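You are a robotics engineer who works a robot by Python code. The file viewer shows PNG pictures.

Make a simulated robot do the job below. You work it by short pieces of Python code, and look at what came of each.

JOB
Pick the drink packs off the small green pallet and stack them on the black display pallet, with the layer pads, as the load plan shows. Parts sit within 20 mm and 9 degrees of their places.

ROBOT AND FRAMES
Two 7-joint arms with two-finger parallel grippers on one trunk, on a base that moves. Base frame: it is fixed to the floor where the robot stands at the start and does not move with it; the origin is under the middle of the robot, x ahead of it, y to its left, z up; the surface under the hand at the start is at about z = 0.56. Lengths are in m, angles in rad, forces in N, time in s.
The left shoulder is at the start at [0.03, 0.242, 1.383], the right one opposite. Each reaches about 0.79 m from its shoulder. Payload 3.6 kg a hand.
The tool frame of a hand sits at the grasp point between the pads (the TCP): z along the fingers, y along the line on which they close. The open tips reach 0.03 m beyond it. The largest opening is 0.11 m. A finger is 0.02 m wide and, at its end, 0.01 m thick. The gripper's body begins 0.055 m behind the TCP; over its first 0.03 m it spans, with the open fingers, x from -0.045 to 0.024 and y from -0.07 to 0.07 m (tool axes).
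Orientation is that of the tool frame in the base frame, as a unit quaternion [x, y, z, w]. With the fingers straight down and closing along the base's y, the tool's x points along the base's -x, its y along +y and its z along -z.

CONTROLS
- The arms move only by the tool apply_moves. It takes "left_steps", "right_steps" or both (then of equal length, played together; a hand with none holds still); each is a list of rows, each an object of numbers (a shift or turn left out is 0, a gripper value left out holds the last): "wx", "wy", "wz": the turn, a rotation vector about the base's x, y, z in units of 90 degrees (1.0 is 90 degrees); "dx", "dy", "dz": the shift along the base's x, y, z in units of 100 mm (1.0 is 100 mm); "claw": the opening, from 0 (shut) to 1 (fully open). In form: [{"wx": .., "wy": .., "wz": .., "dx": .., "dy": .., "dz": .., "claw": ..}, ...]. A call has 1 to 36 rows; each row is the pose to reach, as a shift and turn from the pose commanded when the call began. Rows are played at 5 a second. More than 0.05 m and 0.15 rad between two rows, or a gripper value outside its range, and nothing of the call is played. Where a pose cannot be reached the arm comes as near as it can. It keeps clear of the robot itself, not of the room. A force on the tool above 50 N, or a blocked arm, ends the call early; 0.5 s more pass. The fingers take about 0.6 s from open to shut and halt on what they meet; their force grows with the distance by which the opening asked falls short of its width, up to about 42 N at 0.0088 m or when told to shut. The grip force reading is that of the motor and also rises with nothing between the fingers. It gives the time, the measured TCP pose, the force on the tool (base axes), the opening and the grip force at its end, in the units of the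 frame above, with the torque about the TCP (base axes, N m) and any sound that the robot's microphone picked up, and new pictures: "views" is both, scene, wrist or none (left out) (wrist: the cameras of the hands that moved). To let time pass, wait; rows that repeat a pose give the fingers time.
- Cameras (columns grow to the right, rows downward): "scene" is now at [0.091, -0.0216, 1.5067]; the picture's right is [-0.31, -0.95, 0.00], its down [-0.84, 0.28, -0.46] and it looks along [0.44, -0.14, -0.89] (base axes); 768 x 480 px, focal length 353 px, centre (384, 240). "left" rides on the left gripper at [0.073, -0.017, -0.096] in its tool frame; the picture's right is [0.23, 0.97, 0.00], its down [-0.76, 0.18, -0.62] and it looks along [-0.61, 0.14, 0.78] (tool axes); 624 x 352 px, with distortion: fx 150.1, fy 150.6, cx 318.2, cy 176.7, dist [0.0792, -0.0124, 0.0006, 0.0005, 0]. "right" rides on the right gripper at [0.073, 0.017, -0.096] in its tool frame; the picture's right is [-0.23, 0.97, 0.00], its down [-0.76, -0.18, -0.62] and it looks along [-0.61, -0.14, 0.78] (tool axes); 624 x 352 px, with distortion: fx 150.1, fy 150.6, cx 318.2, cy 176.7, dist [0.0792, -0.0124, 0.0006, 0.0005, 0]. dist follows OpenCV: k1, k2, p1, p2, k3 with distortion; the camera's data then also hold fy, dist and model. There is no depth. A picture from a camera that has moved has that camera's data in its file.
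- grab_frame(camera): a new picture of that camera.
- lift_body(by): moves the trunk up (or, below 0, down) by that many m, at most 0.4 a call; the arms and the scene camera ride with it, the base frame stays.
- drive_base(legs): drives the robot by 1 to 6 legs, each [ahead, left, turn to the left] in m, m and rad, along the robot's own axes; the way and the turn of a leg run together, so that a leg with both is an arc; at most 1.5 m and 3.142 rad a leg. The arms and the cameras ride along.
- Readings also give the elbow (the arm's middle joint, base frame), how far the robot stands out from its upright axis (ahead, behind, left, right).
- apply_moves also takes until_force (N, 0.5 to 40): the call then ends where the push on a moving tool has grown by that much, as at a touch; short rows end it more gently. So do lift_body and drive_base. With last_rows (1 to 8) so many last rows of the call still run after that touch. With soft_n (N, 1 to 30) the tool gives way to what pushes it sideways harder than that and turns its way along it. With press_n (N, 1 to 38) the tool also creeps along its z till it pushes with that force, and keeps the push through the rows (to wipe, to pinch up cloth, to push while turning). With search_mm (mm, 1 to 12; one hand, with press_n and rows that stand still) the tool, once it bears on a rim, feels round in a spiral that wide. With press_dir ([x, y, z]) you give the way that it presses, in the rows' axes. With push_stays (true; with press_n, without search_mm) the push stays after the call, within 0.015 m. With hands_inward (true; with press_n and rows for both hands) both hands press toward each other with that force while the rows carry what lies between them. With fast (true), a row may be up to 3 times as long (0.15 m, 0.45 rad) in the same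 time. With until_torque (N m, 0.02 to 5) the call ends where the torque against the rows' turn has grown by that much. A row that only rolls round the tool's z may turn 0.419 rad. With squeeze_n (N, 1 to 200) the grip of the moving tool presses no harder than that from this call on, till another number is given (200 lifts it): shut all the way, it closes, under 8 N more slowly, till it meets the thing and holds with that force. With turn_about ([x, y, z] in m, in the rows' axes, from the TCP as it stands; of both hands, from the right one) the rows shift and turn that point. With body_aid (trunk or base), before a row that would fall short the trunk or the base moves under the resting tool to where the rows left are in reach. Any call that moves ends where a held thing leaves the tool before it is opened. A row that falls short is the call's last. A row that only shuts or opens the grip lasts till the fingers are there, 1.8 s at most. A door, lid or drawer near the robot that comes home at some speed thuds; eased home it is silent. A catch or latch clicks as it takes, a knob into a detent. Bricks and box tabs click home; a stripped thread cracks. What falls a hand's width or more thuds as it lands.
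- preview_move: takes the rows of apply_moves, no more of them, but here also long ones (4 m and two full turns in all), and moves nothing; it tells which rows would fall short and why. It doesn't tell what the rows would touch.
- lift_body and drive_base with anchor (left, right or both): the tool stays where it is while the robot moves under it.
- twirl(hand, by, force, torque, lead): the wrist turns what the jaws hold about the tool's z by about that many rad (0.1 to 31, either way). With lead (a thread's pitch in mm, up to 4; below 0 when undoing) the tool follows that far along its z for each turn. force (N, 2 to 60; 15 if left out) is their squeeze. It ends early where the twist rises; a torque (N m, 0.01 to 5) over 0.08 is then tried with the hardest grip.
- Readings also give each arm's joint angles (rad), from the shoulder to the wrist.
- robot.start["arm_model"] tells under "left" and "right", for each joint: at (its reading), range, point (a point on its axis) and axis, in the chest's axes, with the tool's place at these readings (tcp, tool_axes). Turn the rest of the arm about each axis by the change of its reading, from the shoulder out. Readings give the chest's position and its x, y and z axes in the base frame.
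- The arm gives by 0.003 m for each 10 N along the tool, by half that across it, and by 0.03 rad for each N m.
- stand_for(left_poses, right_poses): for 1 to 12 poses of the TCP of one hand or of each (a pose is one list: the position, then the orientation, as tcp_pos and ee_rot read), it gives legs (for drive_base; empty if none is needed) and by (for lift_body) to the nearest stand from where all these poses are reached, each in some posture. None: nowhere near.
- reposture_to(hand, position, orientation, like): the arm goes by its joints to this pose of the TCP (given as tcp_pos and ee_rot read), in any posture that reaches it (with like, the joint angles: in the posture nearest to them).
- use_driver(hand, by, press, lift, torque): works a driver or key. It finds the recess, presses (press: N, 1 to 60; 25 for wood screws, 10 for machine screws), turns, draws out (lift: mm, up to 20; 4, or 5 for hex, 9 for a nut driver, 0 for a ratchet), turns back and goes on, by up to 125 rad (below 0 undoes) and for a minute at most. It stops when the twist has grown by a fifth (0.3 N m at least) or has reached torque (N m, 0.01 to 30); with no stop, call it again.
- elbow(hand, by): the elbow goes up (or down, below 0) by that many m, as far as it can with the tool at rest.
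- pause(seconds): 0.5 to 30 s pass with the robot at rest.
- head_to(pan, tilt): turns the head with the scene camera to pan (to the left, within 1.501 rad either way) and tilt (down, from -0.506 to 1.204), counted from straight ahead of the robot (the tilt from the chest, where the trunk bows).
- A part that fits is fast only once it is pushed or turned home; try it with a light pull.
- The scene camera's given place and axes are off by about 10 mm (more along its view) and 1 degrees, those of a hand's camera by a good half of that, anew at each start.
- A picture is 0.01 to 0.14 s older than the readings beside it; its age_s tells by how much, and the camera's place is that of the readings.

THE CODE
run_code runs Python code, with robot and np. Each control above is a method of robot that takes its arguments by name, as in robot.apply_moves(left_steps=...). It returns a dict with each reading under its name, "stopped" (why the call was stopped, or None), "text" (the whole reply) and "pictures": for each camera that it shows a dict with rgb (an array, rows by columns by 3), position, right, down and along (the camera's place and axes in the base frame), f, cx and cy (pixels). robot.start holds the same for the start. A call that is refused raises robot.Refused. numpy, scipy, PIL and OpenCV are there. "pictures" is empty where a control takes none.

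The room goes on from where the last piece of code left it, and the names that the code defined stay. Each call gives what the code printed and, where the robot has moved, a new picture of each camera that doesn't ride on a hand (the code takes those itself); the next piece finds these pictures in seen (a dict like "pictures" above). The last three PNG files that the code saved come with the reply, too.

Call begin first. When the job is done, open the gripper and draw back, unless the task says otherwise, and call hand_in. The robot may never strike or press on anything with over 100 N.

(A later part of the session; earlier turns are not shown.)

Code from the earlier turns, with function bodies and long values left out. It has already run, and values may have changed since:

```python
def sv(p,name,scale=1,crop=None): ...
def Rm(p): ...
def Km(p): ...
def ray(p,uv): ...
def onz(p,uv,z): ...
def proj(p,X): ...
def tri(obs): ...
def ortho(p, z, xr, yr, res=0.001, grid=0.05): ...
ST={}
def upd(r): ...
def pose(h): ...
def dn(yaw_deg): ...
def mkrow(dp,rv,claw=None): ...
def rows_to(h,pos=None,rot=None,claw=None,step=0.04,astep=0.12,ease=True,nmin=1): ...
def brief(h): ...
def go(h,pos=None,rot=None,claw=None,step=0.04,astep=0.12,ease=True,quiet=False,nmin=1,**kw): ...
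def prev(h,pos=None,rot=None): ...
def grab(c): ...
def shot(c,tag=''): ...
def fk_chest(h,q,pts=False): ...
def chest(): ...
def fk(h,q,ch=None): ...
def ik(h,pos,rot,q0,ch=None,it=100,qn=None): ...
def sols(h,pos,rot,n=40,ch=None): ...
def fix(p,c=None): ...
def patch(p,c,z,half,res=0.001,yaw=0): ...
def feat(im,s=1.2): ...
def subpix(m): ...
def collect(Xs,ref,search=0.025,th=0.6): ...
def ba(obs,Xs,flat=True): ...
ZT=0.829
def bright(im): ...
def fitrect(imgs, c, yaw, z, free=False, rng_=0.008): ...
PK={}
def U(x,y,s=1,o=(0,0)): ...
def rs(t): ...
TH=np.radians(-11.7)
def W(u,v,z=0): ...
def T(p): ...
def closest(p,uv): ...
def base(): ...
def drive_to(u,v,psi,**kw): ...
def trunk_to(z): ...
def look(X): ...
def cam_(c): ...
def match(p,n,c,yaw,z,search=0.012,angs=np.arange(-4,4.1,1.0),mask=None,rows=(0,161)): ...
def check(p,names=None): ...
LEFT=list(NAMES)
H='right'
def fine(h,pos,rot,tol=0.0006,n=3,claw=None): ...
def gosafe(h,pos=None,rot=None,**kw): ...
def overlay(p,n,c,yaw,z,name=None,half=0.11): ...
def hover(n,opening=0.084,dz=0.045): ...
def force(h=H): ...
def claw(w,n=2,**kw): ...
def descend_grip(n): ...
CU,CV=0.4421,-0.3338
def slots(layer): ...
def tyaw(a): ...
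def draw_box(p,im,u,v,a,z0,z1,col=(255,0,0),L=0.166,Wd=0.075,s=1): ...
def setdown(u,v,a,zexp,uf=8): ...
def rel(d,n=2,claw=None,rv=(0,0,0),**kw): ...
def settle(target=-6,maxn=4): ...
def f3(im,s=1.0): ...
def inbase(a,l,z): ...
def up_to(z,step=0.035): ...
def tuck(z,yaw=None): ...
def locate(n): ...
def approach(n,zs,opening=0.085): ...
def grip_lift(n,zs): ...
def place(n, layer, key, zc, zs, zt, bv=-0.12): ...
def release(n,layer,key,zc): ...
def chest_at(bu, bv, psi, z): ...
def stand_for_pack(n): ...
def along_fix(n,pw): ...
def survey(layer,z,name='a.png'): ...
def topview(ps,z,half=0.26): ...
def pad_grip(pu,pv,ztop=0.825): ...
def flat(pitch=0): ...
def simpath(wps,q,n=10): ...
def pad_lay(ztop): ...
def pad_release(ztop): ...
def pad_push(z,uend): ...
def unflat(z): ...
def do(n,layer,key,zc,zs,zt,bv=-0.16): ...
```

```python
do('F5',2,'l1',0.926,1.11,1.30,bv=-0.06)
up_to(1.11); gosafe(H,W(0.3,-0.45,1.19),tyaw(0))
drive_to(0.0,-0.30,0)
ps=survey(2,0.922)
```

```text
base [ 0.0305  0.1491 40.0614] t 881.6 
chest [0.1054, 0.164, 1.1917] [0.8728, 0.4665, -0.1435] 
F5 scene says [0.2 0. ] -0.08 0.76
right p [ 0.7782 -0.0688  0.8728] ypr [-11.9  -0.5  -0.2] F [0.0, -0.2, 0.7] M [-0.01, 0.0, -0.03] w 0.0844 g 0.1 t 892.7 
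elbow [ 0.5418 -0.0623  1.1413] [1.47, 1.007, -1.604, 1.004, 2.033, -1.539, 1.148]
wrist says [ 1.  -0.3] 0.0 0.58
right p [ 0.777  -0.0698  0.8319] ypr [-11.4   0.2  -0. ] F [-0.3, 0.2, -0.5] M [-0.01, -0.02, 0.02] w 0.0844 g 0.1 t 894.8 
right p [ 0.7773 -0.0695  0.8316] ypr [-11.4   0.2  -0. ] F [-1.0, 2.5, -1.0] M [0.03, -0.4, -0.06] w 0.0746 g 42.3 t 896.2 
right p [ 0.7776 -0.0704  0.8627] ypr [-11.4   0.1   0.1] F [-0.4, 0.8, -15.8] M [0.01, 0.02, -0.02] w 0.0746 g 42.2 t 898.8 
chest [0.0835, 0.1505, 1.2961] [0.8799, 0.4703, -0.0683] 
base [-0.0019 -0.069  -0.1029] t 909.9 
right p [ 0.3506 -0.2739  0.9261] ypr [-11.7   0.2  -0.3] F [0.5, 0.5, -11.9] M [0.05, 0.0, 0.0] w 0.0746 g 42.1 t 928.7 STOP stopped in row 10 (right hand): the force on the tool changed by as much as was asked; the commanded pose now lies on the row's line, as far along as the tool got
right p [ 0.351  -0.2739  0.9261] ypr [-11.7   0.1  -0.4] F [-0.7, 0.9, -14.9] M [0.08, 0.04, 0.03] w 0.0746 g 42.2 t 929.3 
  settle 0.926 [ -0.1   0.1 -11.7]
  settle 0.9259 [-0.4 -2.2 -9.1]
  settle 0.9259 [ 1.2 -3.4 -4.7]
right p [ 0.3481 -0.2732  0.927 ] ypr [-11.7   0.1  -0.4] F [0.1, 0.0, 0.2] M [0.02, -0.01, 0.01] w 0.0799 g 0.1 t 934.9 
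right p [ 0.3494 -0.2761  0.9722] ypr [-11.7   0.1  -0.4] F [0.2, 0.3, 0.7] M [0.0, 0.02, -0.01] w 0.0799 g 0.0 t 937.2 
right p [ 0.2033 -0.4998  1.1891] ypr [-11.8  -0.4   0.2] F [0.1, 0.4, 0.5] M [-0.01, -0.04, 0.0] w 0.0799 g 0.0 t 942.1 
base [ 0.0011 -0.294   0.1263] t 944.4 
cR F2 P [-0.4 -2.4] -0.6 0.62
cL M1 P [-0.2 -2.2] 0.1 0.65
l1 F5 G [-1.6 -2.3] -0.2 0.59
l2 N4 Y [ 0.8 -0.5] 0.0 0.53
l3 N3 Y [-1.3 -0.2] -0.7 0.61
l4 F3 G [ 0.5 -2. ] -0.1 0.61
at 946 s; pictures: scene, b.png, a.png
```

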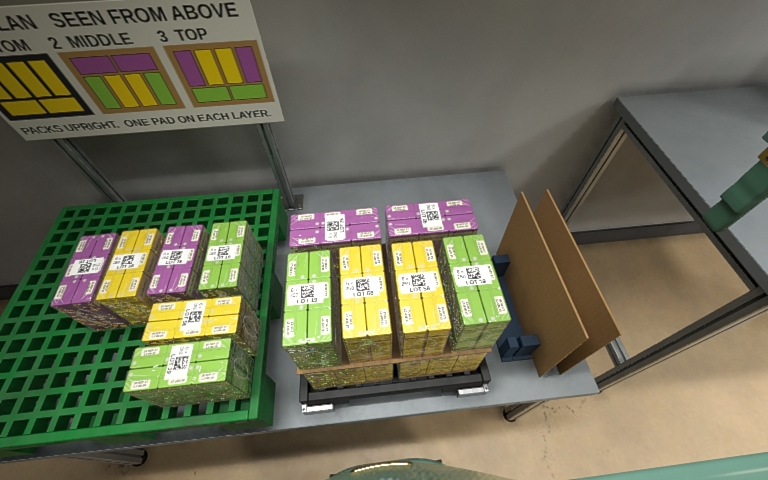

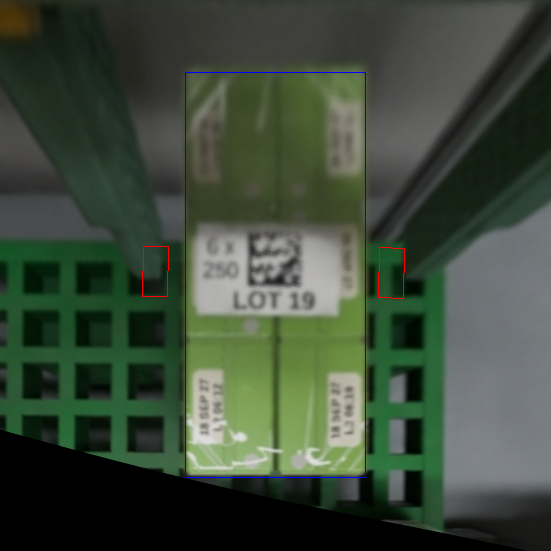

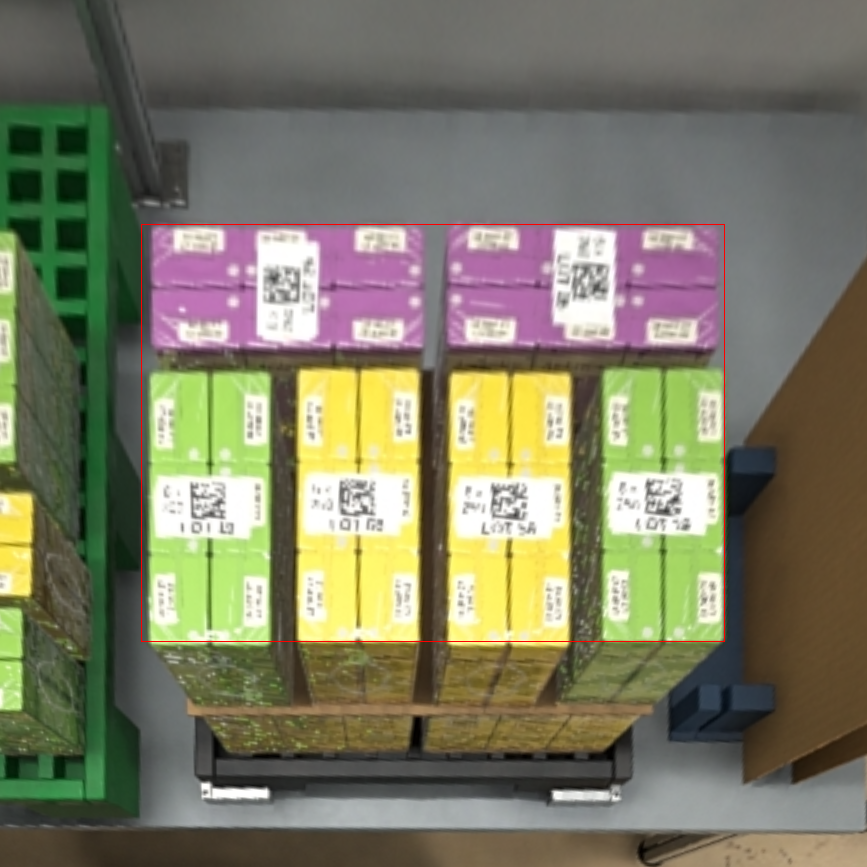

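```python
def pad_hover(pu,pv,zs):
    gosafe(H,W(pu,pv,zs),tyaw(0),claw=0.028/0.11,quiet=True)
    gosafe(H,W(pu,pv,0.875),tyaw(0),quiet=True); fine(H,W(pu,pv,0.875),tyaw(0)); upd(robot.pause(seconds=0.5)); brief(H); print(T(ST[H+'_elbow']))
    pw=cam_(H); sv(overlay(pw,None,W(pu,pv)[:2],TH,0.825,half=0.15),'b.png')
drive_to(0.0,-0.38,0); look(W(0.48,-0.62,0.85))
pad_hover(0.4805,-0.6706,1.1)
```

```text
base [ 0.0009 -0.3826  0.1835] t 948.1 
right p [ 0.3343 -0.7555  0.8733] ypr [-11.6   0.2  -0. ] F [-0.6, 0.2, -0.2] M [0.0, -0.02, 0.01] w 0.0282 g 0.1 t 956.6 
[ 0.2661 -0.8147  1.196 ]
at 957 s; pictures: scene, b.png
```

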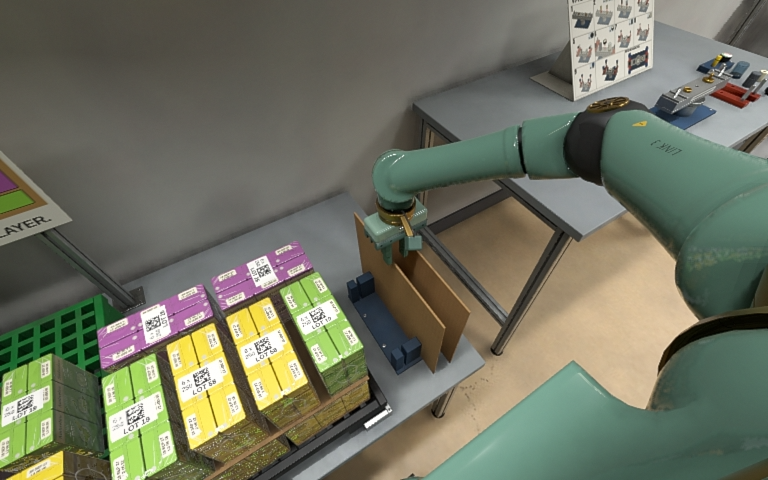

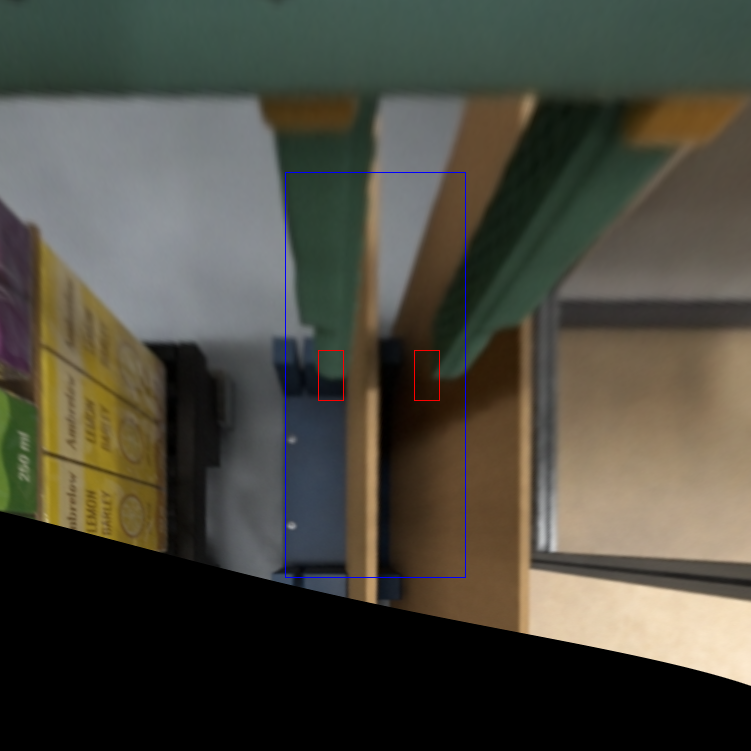

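```python
G2=pad_grip(0.4805,-0.6706)
gosafe(H,W(0.4805,-0.6706,1.10),tyaw(0),step=0.03)
trunk_to(1.345)
gosafe(H,W(0.4805,-0.6706,1.25),tyaw(0),step=0.03)
def pad_bring(ztop):
    d=ztop-0.789
    drive_to(-0.30,-0.08,0)
    gosafe(H,W(0.15,CV,1.12+d),tyaw(90),astep=0.1,quiet=True)
    gosafe(H,W(0.22,CV,1.06+d),flat(45),astep=0.07,quiet=True)
    gosafe(H,W(0.275,CV,0.95+d),flat(0),astep=0.06,quiet=True)
    gosafe(H,W(0.275,CV,0.84+d),flat(0),step=0.02); fine(H,W(0.275,CV,0.84+d),flat(0),tol=0.001); print(ST[H+'_joint angles'],T(ST[H+'_elbow']))
    ps=look(W(CU,CV,0.8+d)); pw=cam_(H)
    sv(topview(ps,0.842+d),'a.png'); sv(pw,'b.png',2); print(T(pose(H)[0]),np.degrees((pose(H)[1]*flat(0).inv()).as_rotvec()))
pad_bring(0.922)
```

```text
right p [ 0.3358 -0.7543  0.8341] ypr [-11.8   0.3  -0. ] F [0.4, -0.2, 0.2] M [0.02, -0.01, -0.01] w 0.0282 g 0.0 t 958.6 
[ 0.2 -0.6  1.6]
right p [ 0.3341 -0.7562  0.8354] ypr [-11.7   0.1   0.2] F [0.2, -0.6, 1.6] M [0.0, -0.02, 0.0] w 0.0028 g 26.3 t 963.9 
[ 0.1 -0.9 -0.5]
right p [ 0.3341 -0.7553  0.9345] ypr [-11.7   0.1   0.2] F [0.1, -0.9, -0.5] M [0.03, -0.01, 0.02] w 0.0028 g 26.4 t 968.9 
right p [ 0.3354 -0.7533  1.1   ] ypr [-11.7   0.1   0.2] F [0.5, -0.9, -0.3] M [-0.01, 0.0, -0.01] w 0.0028 g 26.3 t 970.9 
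chest [-0.0639, -0.3772, 1.3469] [0.9788, -0.2005, -0.0426] 
right p [ 0.3356 -0.7548  1.2502] ypr [-11.8   0.1   0.1] F [0.0, 0.3, -0.9] M [-0.01, 0.0, -0.01] w 0.0028 g 26.0 t 973.7 
base [-0.3029 -0.078  -0.1029] t 977.3 
right p [ 0.2009 -0.3822  0.9724] ypr [ 78.5  -0.2 -90.4] F [0.1, -0.8, -0.2] M [0.01, 0.06, -0.04] w 0.0028 g 26.2 t 990.2 
[0.508, 0.581, -1.063, 1.285, -1.077, -0.878, 0.88] [-0.1305 -0.468   1.1121]
[ 0.2769 -0.3346  0.9723] [ 0.0512 -0.0628 -0.183 ]
at 994 s; pictures: scene, a.png, b.png
```

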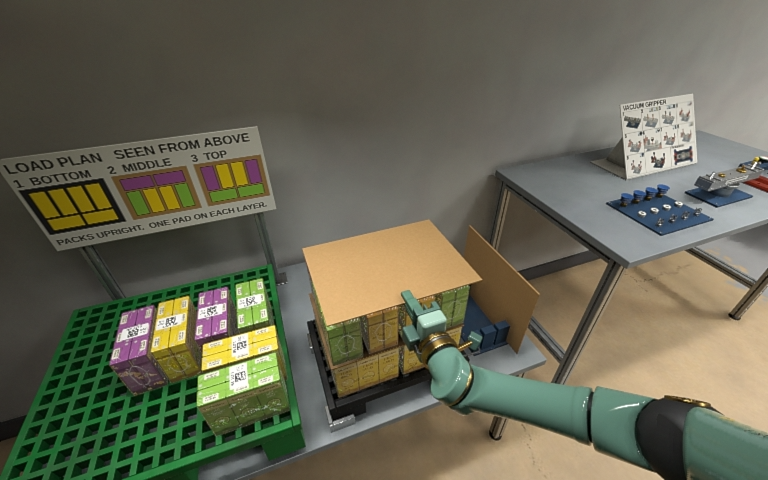

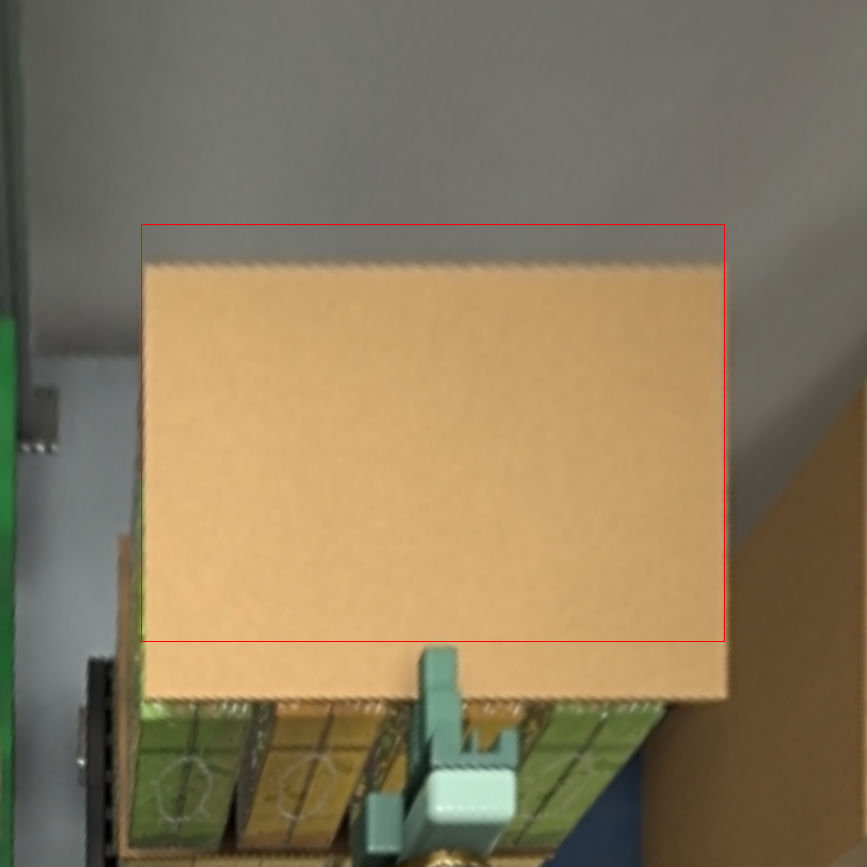

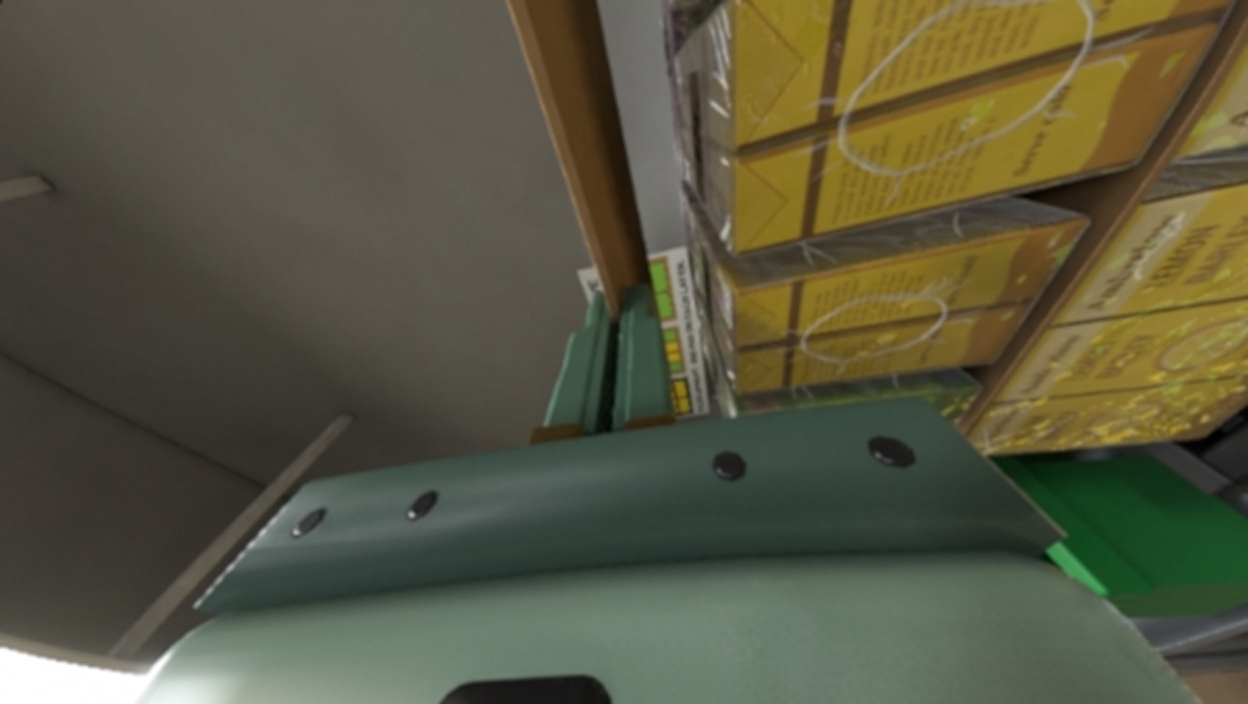

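```python
pad_lay(0.922)
if force()[2]<0.2 and not ST['stopped']:
    rel([0,0,-0.0012],1); print(force(),T(pose(H)[0]))
zp=pad_release(0.922)
a=topview(cam_('scene'),0.927)
pad_push(zp,0.2825)
ps=cam_('scene'); sv(np.hstack([a,topview(ps,0.927)]),'a.png')
```

```text
right p [ 0.2027 -0.3826  0.9266] ypr [ 78.4   0.  -90. ] F [0.5, -0.4, 0.0] M [0.06, 0.01, 0.03] w 0.0028 g 26.1 t 999.2 
[0.  0.2 0.2]
right p [ 0.2025 -0.3828  0.9266] ypr [ 78.4   0.  -90. ] F [0.0, 0.2, 0.2] M [0.06, -0.01, 0.01] w 0.0028 g 25.9 t 999.8 
[ 0.2759 -0.3338  0.9266]
[-0.5 -0.7  2.3] [ 0.2762 -0.3338  0.9261]
right p [ 0.2032 -0.3828  0.9259] ypr [ 78.3   0.2 -90.1] F [0.1, -0.5, -0.3] M [-0.02, 0.02, 0.0] w 0.024 g 0.0 t 1002.4 
right p [ 0.1692 -0.3754  0.928 ] ypr [ 78.2   0.3 -90.1] F [-0.2, 0.4, 0.5] M [-0.03, 0.01, 0.01] w 0.0004 g 0.0 t 1008.4 
right p [ 0.2092 -0.3837  0.9308] ypr [ 78.6  -0.1 -89.9] F [1.0, 0.4, 0.1] M [0.02, 0.01, 0.0] w 0.0004 g 0.0 t 1011.5 
[ 0.2827 -0.3333  0.9308]
at 1013 s; pictures: scene, b.png, a.png
```

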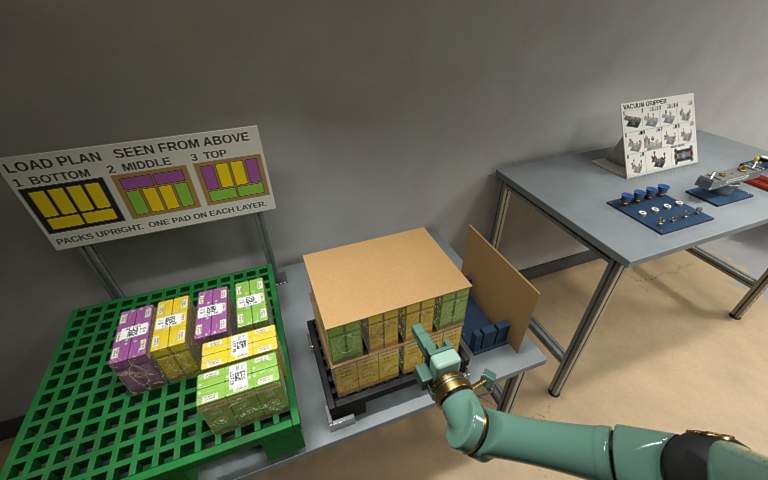

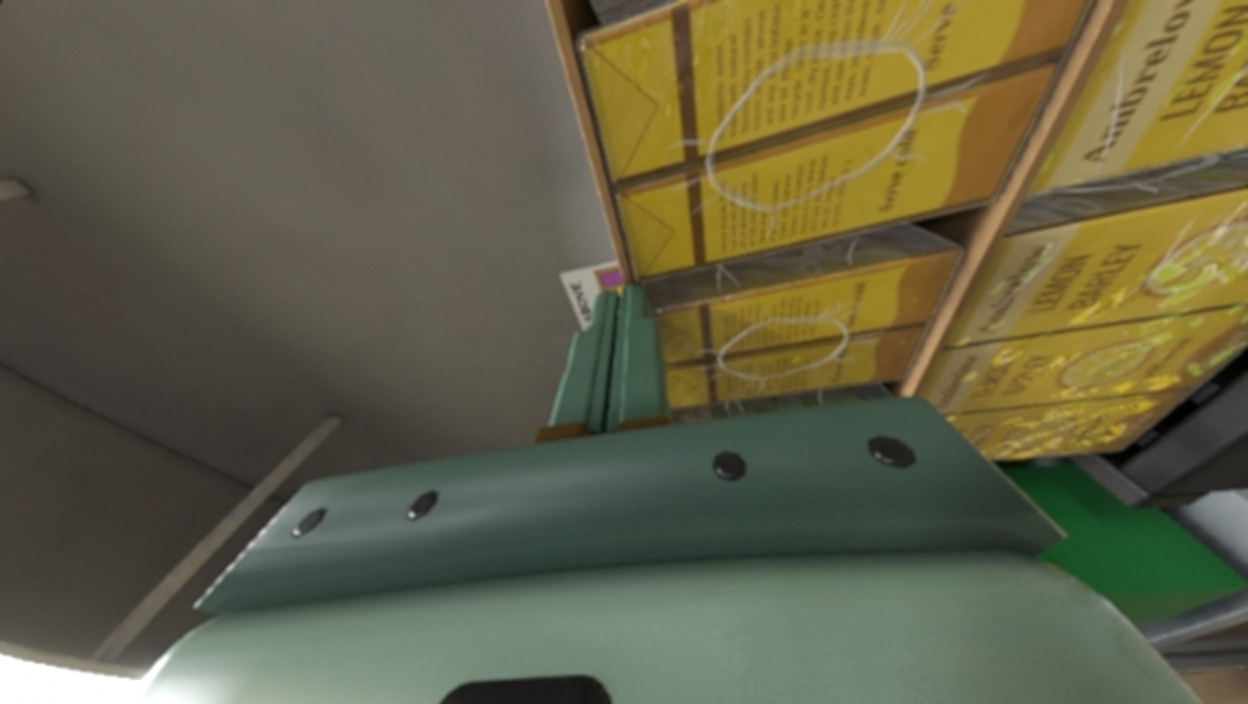

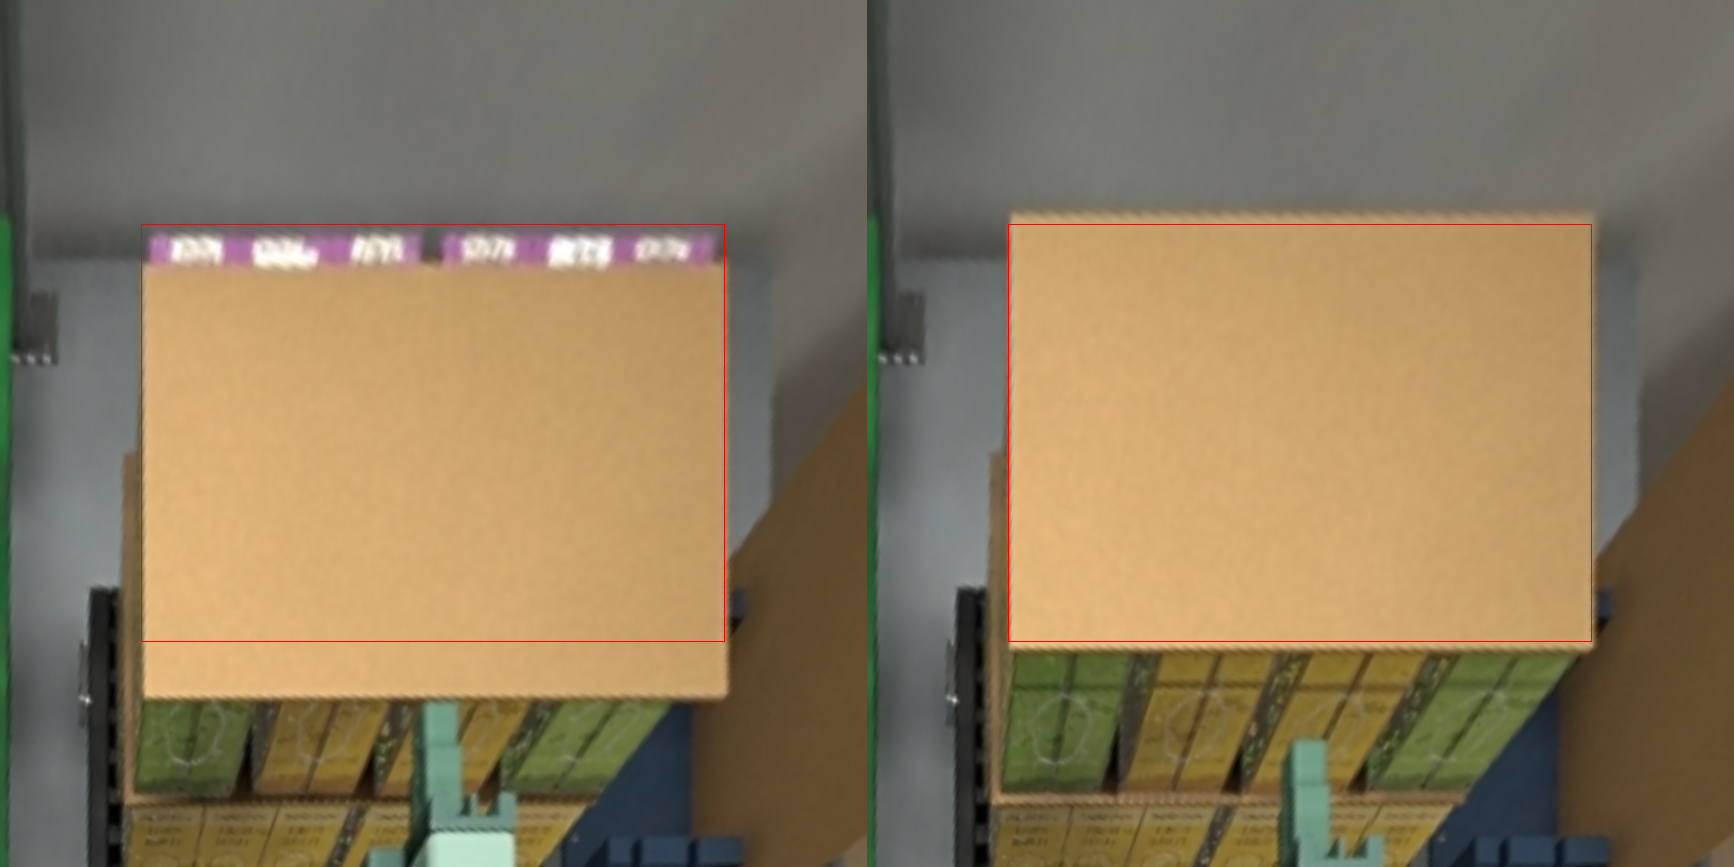

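```python
unflat(1.08)
tuck(1.18); drive_to(-0.05,0.44,0); drive_to(0.015,0.44,0); trunk_to(1.21)
ps=look(W(0.5,0.15,0.83)); 
for n in LEFT:
    c,y,s=match(ps,n,*PK[n],ZT,0.02); print(n,np.round(T(c-PK[n][0])[:2]*1000,1),round(np.degrees(y-PK[n][1]),2),round(s,2))
c,y=PK['M3']; e=np.array([np.cos(y),np.sin(y),0]); c3=np.r_[c,0]
start=c3-e*(0.083+0.01+0.012)
gosafe(H,start+[0,0,0.95],dn(np.degrees(y)),claw=0.03/0.11)
gosafe(H,start+[0,0,0.875],dn(np.degrees(y))); fine(H,start+[0,0,0.875],dn(np.degrees(y)),tol=0.001)
pw=cam_(H); sv(overlay(pw,'M3',c,y,ZT,half=0.15),'a.png'); print(T(ST[H+'_elbow']))
print(prev(H,start+e*0.13+[0,0,0.79]))
```

```text
[1.67, 0.955, -1.501, 1.936, 2.334, -2.051, 1.674] [-0.0643 -0.5567  1.3608]
right p [ 0.051  -0.3516  1.1997] ypr [-11.7   0.1   0.1] F [0.3, 0.4, -0.2] M [-0.01, -0.04, -0.01] w 0.0851 g 0.0 t 1025.0 
base [-0.0486  0.4496 -0.1602] t 1029.0 
base [0.0162 0.4346 0.1263] t 1030.5 
chest [0.1518, 0.4177, 1.2104] [0.9718, -0.1992, -0.1264] 
M3 [0.5 0.5] -0.08 0.69
M4 [0.5 0.9] 0.04 0.62
M5 [ 0.5 -0.4] -1.28 0.41
M6 [0.5 1.9] 0.36 0.33
X1 [0.5 0.1] -0.03 0.61
X2 [ 0.7 -0. ] 0.19 0.66
right p [0.4987 0.1685 0.9496] ypr [-10.2  -0.1   0.2] F [-0.3, 0.0, 0.1] M [-0.02, -0.02, -0.02] w 0.0305 g 0.1 t 1036.0 
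right p [0.4991 0.1657 0.8769] ypr [-10.2  -0.1   0.2] F [-0.5, -0.1, -0.5] M [-0.02, -0.01, 0.0] w 0.0305 g 0.0 t 1037.3 
[0.328  0.0129 1.1318]
every row is in reach
at 1039 s; pictures: scene, a.png
```

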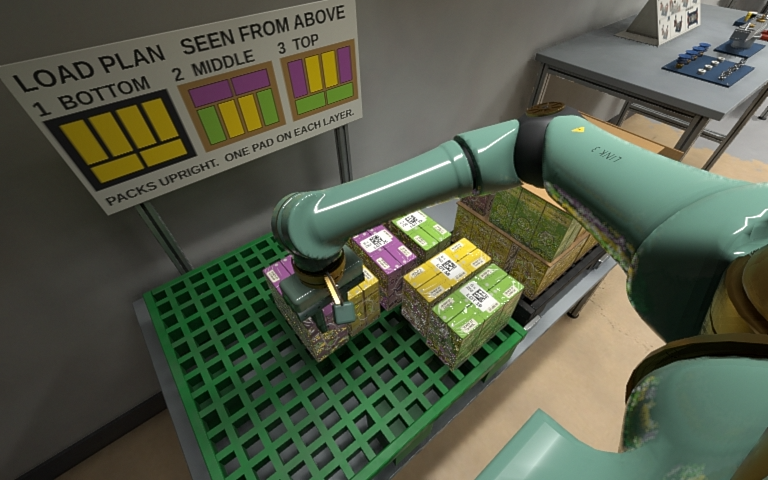

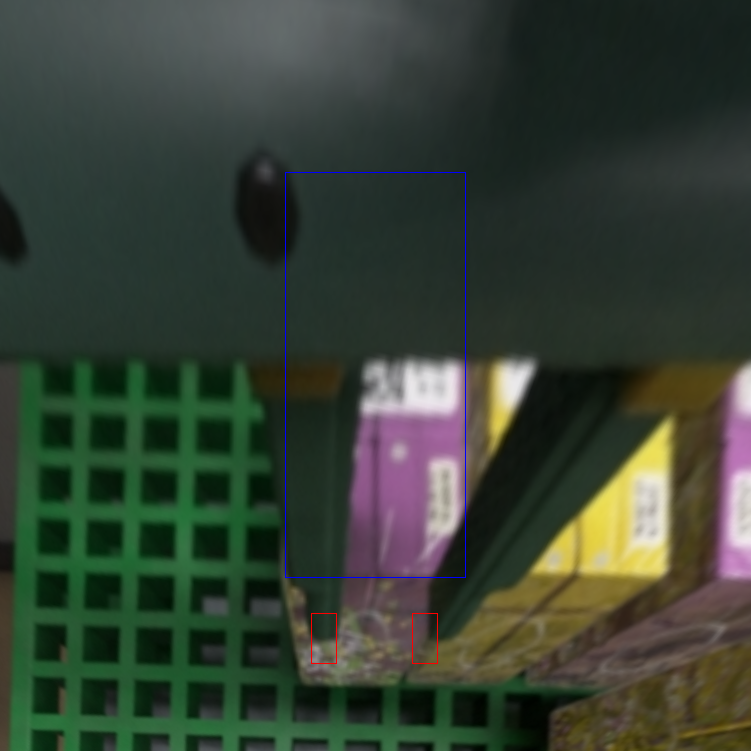

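```python
rot=dn(np.degrees(y))
r=go(H,start+[0,0,0.793],rot,step=0.01,until_force=5)
assert not r['stopped']
r=go(H,start+e*0.05+[0,0,0.793],rot,step=0.004,ease=False,until_force=20); print(force())
ps=cam_('scene'); sv(ps,'a.png',3,(200,150,520,400)); sv(cam_(H),'b.png',1.5)
```

```text
right p [0.4997 0.1692 0.793 ] ypr [-10.    0.1   0.1] F [-0.3, 0.2, -0.1] M [-0.02, 0.0, 0.0] w 0.0305 g 0.0 t 1043.2 
right p [0.5477 0.1574 0.7932] ypr [-9.9 -0.1  0.2] F [-4.2, 0.3, 2.0] M [0.11, -0.08, 0.01] w 0.0305 g 0.5 t 1046.1 
[-4.6  0.   0.8]
at 1047 s; pictures: scene, a.png, b.png
```

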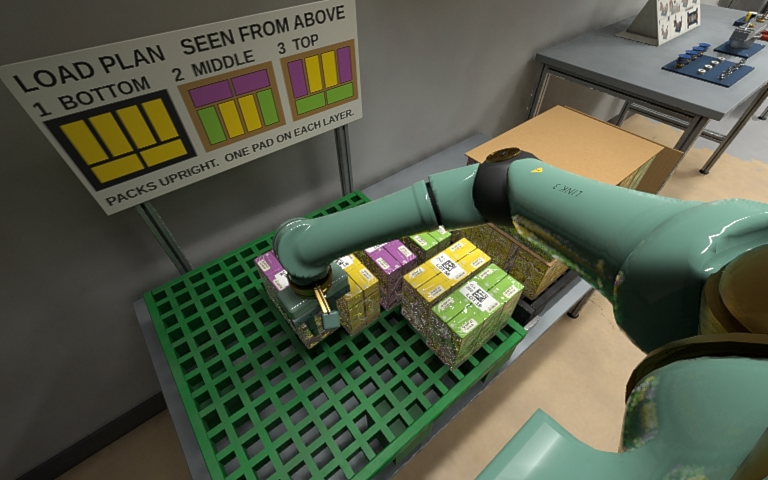

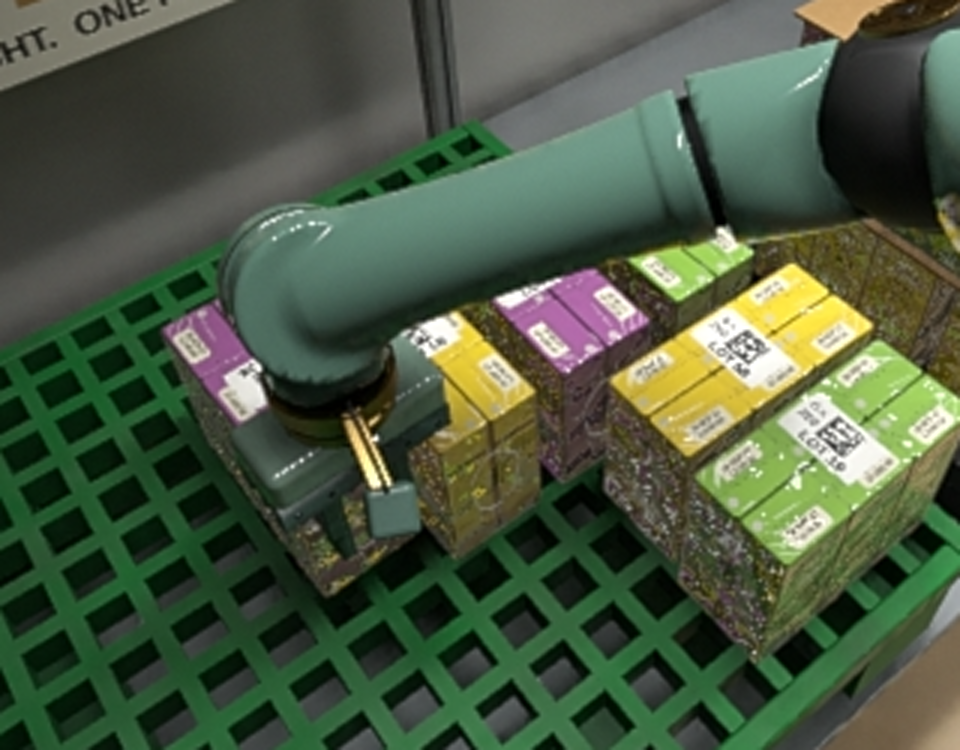

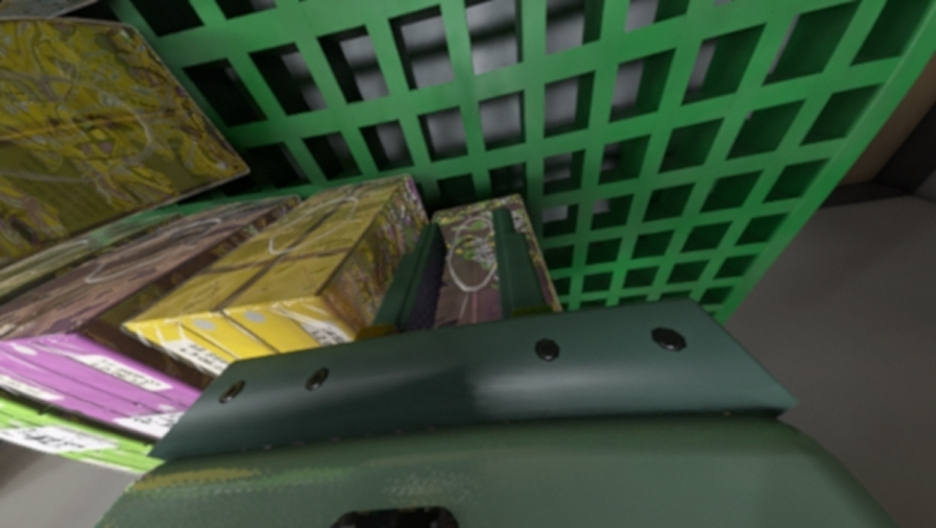

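```python
r=go(H,start+e*0.128+[0,0,0.793],rot,step=0.005,ease=False,until_force=15)
pe=pose(H)[0]
go(H,pe-e*0.012,step=0.006,quiet=True)
r=go(H,pe-e*0.012+[0,0,0.1],step=0.02)
gosafe(H,W(0.33,0.05,1.05),tyaw(0))
cexp=(pe+e*0.093)[:2]
ps=look(np.r_[cexp,ZT])
c,yn,s=match(ps,'M3',cexp,y,ZT,0.02); print(T(c),T(cexp),np.degrees(yn-TH),s)
if s>0.55: PK['M3']=(c,yn)
c,yn,s=match(ps,'M4',*PK['M4'],ZT,0.02); print(T(c-PK['M4'][0]),np.degrees(yn-TH),s)
sv(patch(ps,W(0.55,0.15)[:2],ZT,0.3,0.0007,TH),'a.png')
```

```text
right p [0.6251 0.1472 0.7921] ypr [-10.2   0.1  -0.1] F [-4.0, 1.4, -1.7] M [0.03, -0.13, 0.01] w 0.0305 g 0.2 t 1050.4 
right p [0.6137 0.1487 0.8938] ypr [-10.2   0.1  -0.2] F [-0.8, 0.1, 0.6] M [-0.02, -0.02, 0.01] w 0.0305 g 0.1 t 1053.6 
right p [ 0.3327 -0.0171  1.048 ] ypr [-11.8  -0.2   0. ] F [0.5, -0.2, 0.4] M [0.0, -0.01, 0.02] w 0.0305 g 0.0 t 1056.4 
[0.6749 0.2747 0.    ] [0.6752 0.2734 0.    ] 1.640071549830357 0.7326945066452026
[0.0002 0.0006 0.    ] 0.29883034583032697 0.5910049676895142
at 1058 s; pictures: scene, a.png
```

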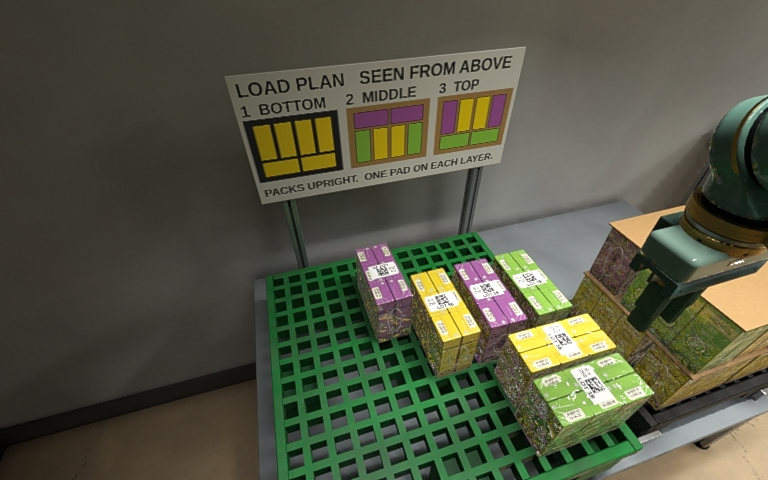

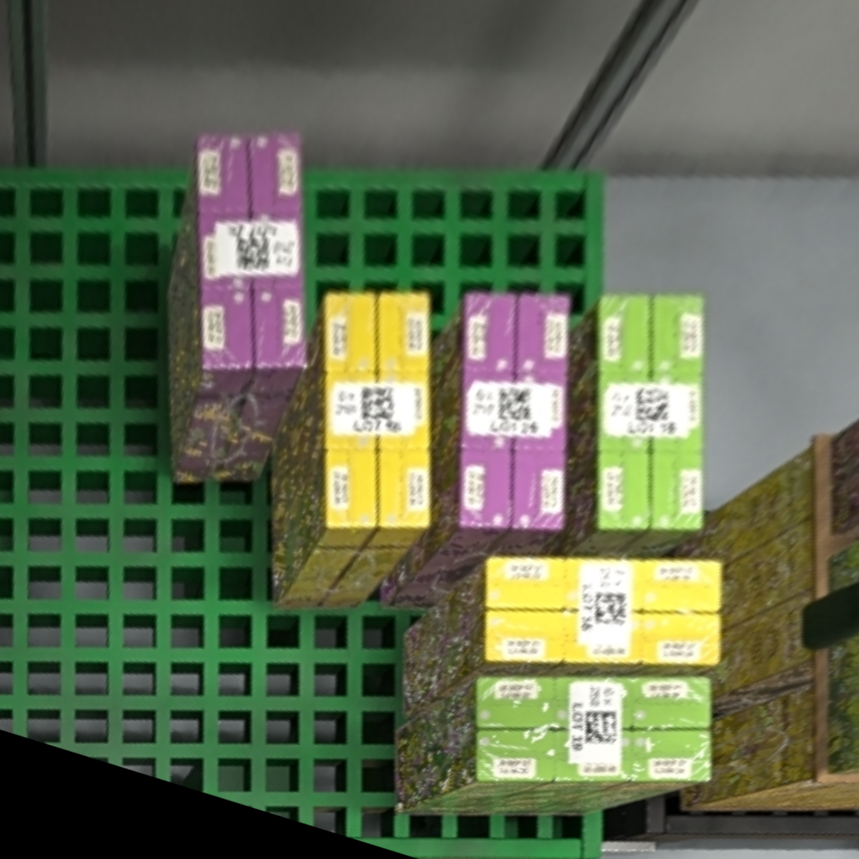

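```python
def clearance(q=None,top=0.93):
    P=fk(H,ST[H+'_joint angles'] if q is None else q)[2]; best=9
    lo=np.array([0.31,-0.512,0.5]); hi=np.array([0.574,-0.156,top])
    for a,b in((P[1],P[3]),(P[3],P[5]),(P[5],P[6])):
        for t in np.linspace(0,1,15):
            x=T(a+(b-a)*t); best=min(best,np.linalg.norm(np.maximum(0,np.maximum(lo-x,x-hi))))
    return round(best,3)
cu_,cv_,_=T(PK['X2'][0]); print(cu_,cv_)
claw(0,4,squeeze_n=15)
gosafe(H,W(cu_,-0.070,1.0),tyaw(0)); print(T(ST[H+'_elbow']),clearance())
q,e_=ik(H,W(cu_,-0.070,0.795),tyaw(0),ST[H+'_joint angles']); print('predicted',T(fk(H,q)[2][3]),clearance(q))
gosafe(H,W(cu_,-0.070,0.875),tyaw(0),step=0.02); fine(H,W(cu_,-0.070,0.875),tyaw(0),tol=0.001); print(T(ST[H+'_elbow']),clearance())
sv(overlay(cam_(H),'X2',*PK['X2'],ZT,half=0.2),'a.png'); look(W(0.35,0.0,0.85))
```

```text
0.33991944470642577 0.03479398344602179
right p [ 0.3171 -0.1374  1.002 ] ypr [-11.7   0.1   0.1] F [0.4, -0.4, -0.9] M [-0.03, -0.01, -0.02] w 0.0 g 32.9 t 1062.4 
[ 0.0505 -0.1173  1.2053] 0.223
predicted [ 0.1306 -0.1125  1.1804] 0.086
right p [ 0.3197 -0.138   0.8745] ypr [-11.8  -0.2  -0.1] F [0.6, -0.4, 0.0] M [0.03, 0.01, 0.02] w 0.0 g 33.2 t 1064.6 
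[ 0.0855 -0.1149  1.1953] 0.117
at 1069 s; pictures: scene, a.png
```

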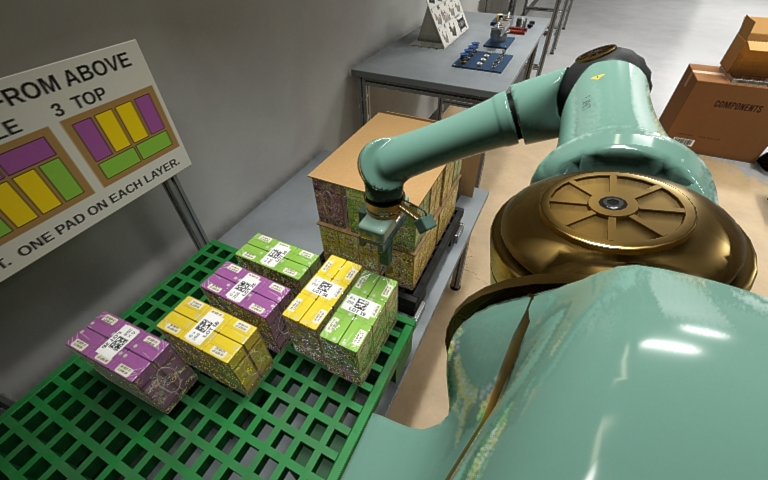

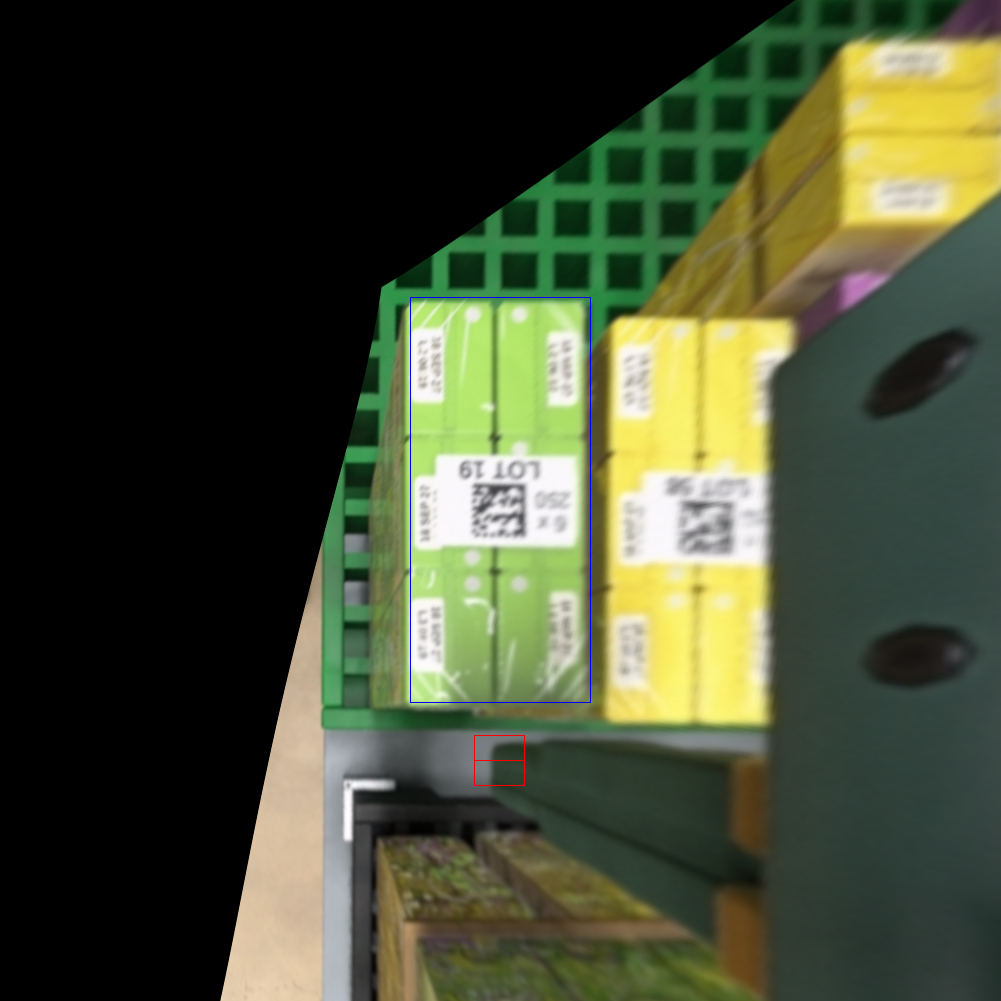

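```python
r=go(H,W(cu_-0.0005,-0.069,0.797),tyaw(0),step=0.01,until_force=4); assert not r['stopped']
r=go(H,W(cu_-0.0005,-0.022,0.797),tyaw(0),step=0.004,ease=False,until_force=15); print(force(),T(pose(H)[0]))
pw=cam_(H); ps=cam_('scene')
sv(np.hstack([patch(pw,W(0.36,0.08)[:2],ZT,0.17,0.0006,TH),patch(ps,W(0.36,0.08)[:2],ZT,0.17,0.0006,TH)]),'a.png')
```

```text
right p [ 0.3181 -0.1358  0.7955] ypr [-11.8  -0.3   0.3] F [-0.4, 0.3, -0.3] M [-0.02, -0.02, 0.02] w 0.0 g 32.5 t 1072.4 
right p [ 0.3285 -0.0917  0.7974] ypr [-11.5   0.1  -0. ] F [-1.1, -3.7, 0.3] M [0.03, 0.06, 0.01] w 0.0 g 32.2 t 1075.3 
[-1.6 -3.7 -1. ] [ 0.3403 -0.0232  0.7974]
at 1076 s; pictures: scene, a.png
```

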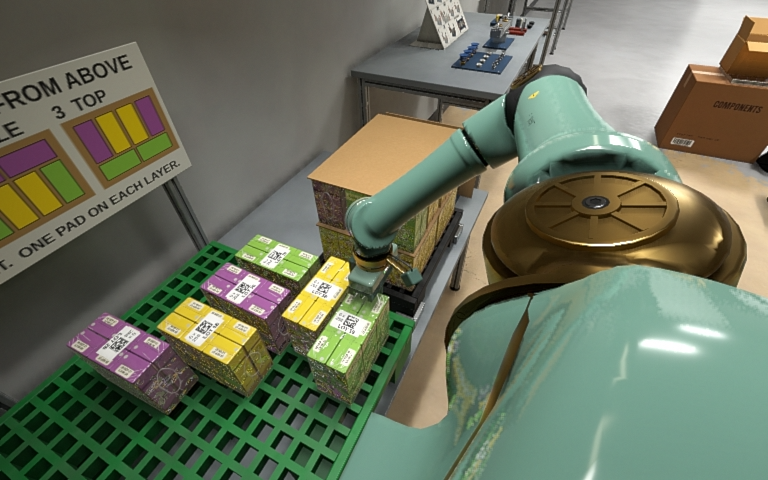

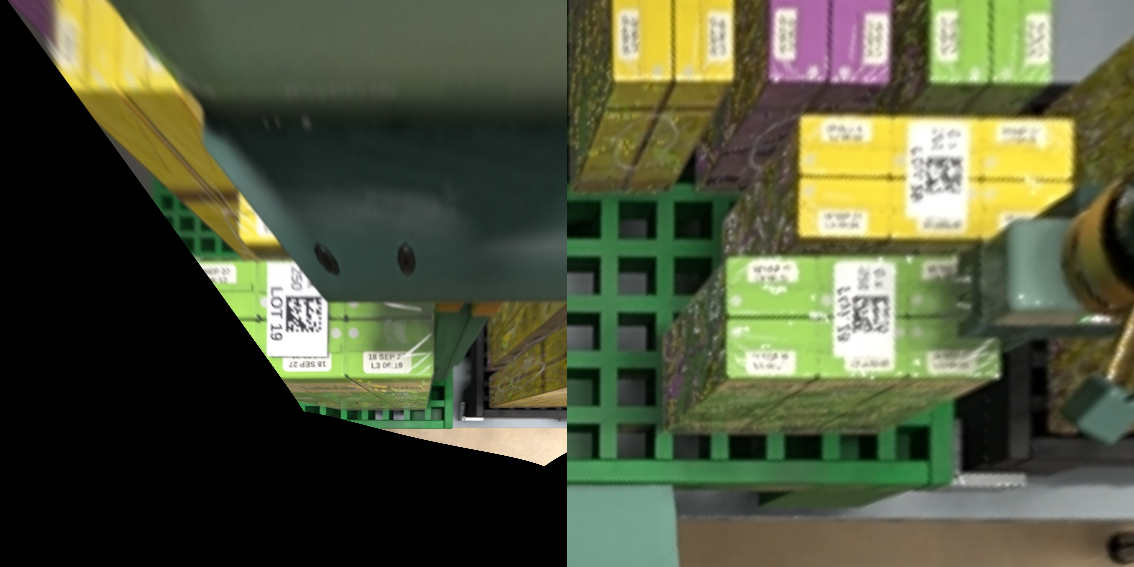

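```python
r=go(H,W(cu_,0.015,0.797),tyaw(0),step=0.004,ease=False,until_force=12); assert not r['stopped']
ps=cam_('scene'); c,yn,s=match(ps,'X2',W(cu_,0.112)[:2],PK['X2'][1],ZT,0.015,rows=(0,110)); print(T(c),np.degrees(yn-TH),s)
assert abs(np.degrees(yn-TH)-90)<3.5 and abs(T(c)[0]-cu_)<0.006
r=go(H,W(cu_,0.055,0.797),tyaw(0),step=0.004,ease=False,until_force=12); assert not r['stopped']
pe=T(pose(H)[0])
go(H,W(pe[0],pe[1]-0.012,0.797),step=0.006,quiet=True)
go(H,W(pe[0],pe[1]-0.012,0.90),step=0.02,claw=0.3,squeeze_n=200)
gosafe(H,W(0.33,-0.10,1.08),tyaw(0))
drive_to(0.0,0.28,0)
ps=look(W(0.48,0.12,0.83))
PK['X2']=(W(cu_,pe[1]+0.097)[:2],PK['X2'][1])
for n in LEFT:
    c,y,s=match(ps,n,*PK[n],ZT,0.02); print(n,T(c),np.round(T(c-PK[n][0])[:2]*1000,1),round(np.degrees(y-PK[n][1]),2),round(s,2))
    if n=='X2' and s>0.55: PK[n]=(c,y)
sv(patch(ps,W(0.52,0.12)[:2],ZT,0.3,0.0007,TH),'a.png')
```

```text
right p [ 0.3361 -0.0558  0.7965] ypr [-11.5   0.1  -0. ] F [-1.4, -2.9, -0.3] M [0.07, -0.06, 0.0] w 0.0 g 32.8 t 1078.3 
[0.3411 0.1088 0.    ] 90.7638427147401 0.6301939487457275
right p [ 0.3435 -0.0131  0.7986] ypr [-12.1   0.1  -0. ] F [-0.4, -4.4, 0.6] M [0.03, 0.01, -0.03] w 0.0 g 32.3 t 1080.9 
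right p [ 0.3414 -0.0248  0.9012] ypr [-12.1   0.    0. ] F [-0.5, -0.4, 0.1] M [0.01, -0.01, 0.0] w 0.0328 g 0.1 t 1083.9 
right p [ 0.3011 -0.1654  1.0794] ypr [-11.6  -0.2   0.1] F [-0.7, -0.6, 0.3] M [0.03, 0.02, -0.03] w 0.0328 g 0.0 t 1085.9 
base [0.0057 0.2814 0.3554] t 1087.7 
M3 [0.6746 0.2745 0.    ] [-0.3 -0.3] 0.14 0.65
M4 [0.5629 0.1858 0.    ] [0.3 0.3] -0.07 0.6
M5 [0.5624 0.0903 0.    ] [0.4 0.4] 0.04 0.66
M6 [ 0.562  -0.0047  0.    ] [0.4 1. ] 0.03 0.73
X1 [0.4229 0.0282 0.    ] [0.3 0.2] -0.1 0.58
X2 [0.3404 0.1608 0.    ] [0.4 7. ] -0.24 0.67
at 1090 s; pictures: scene, a.png
```

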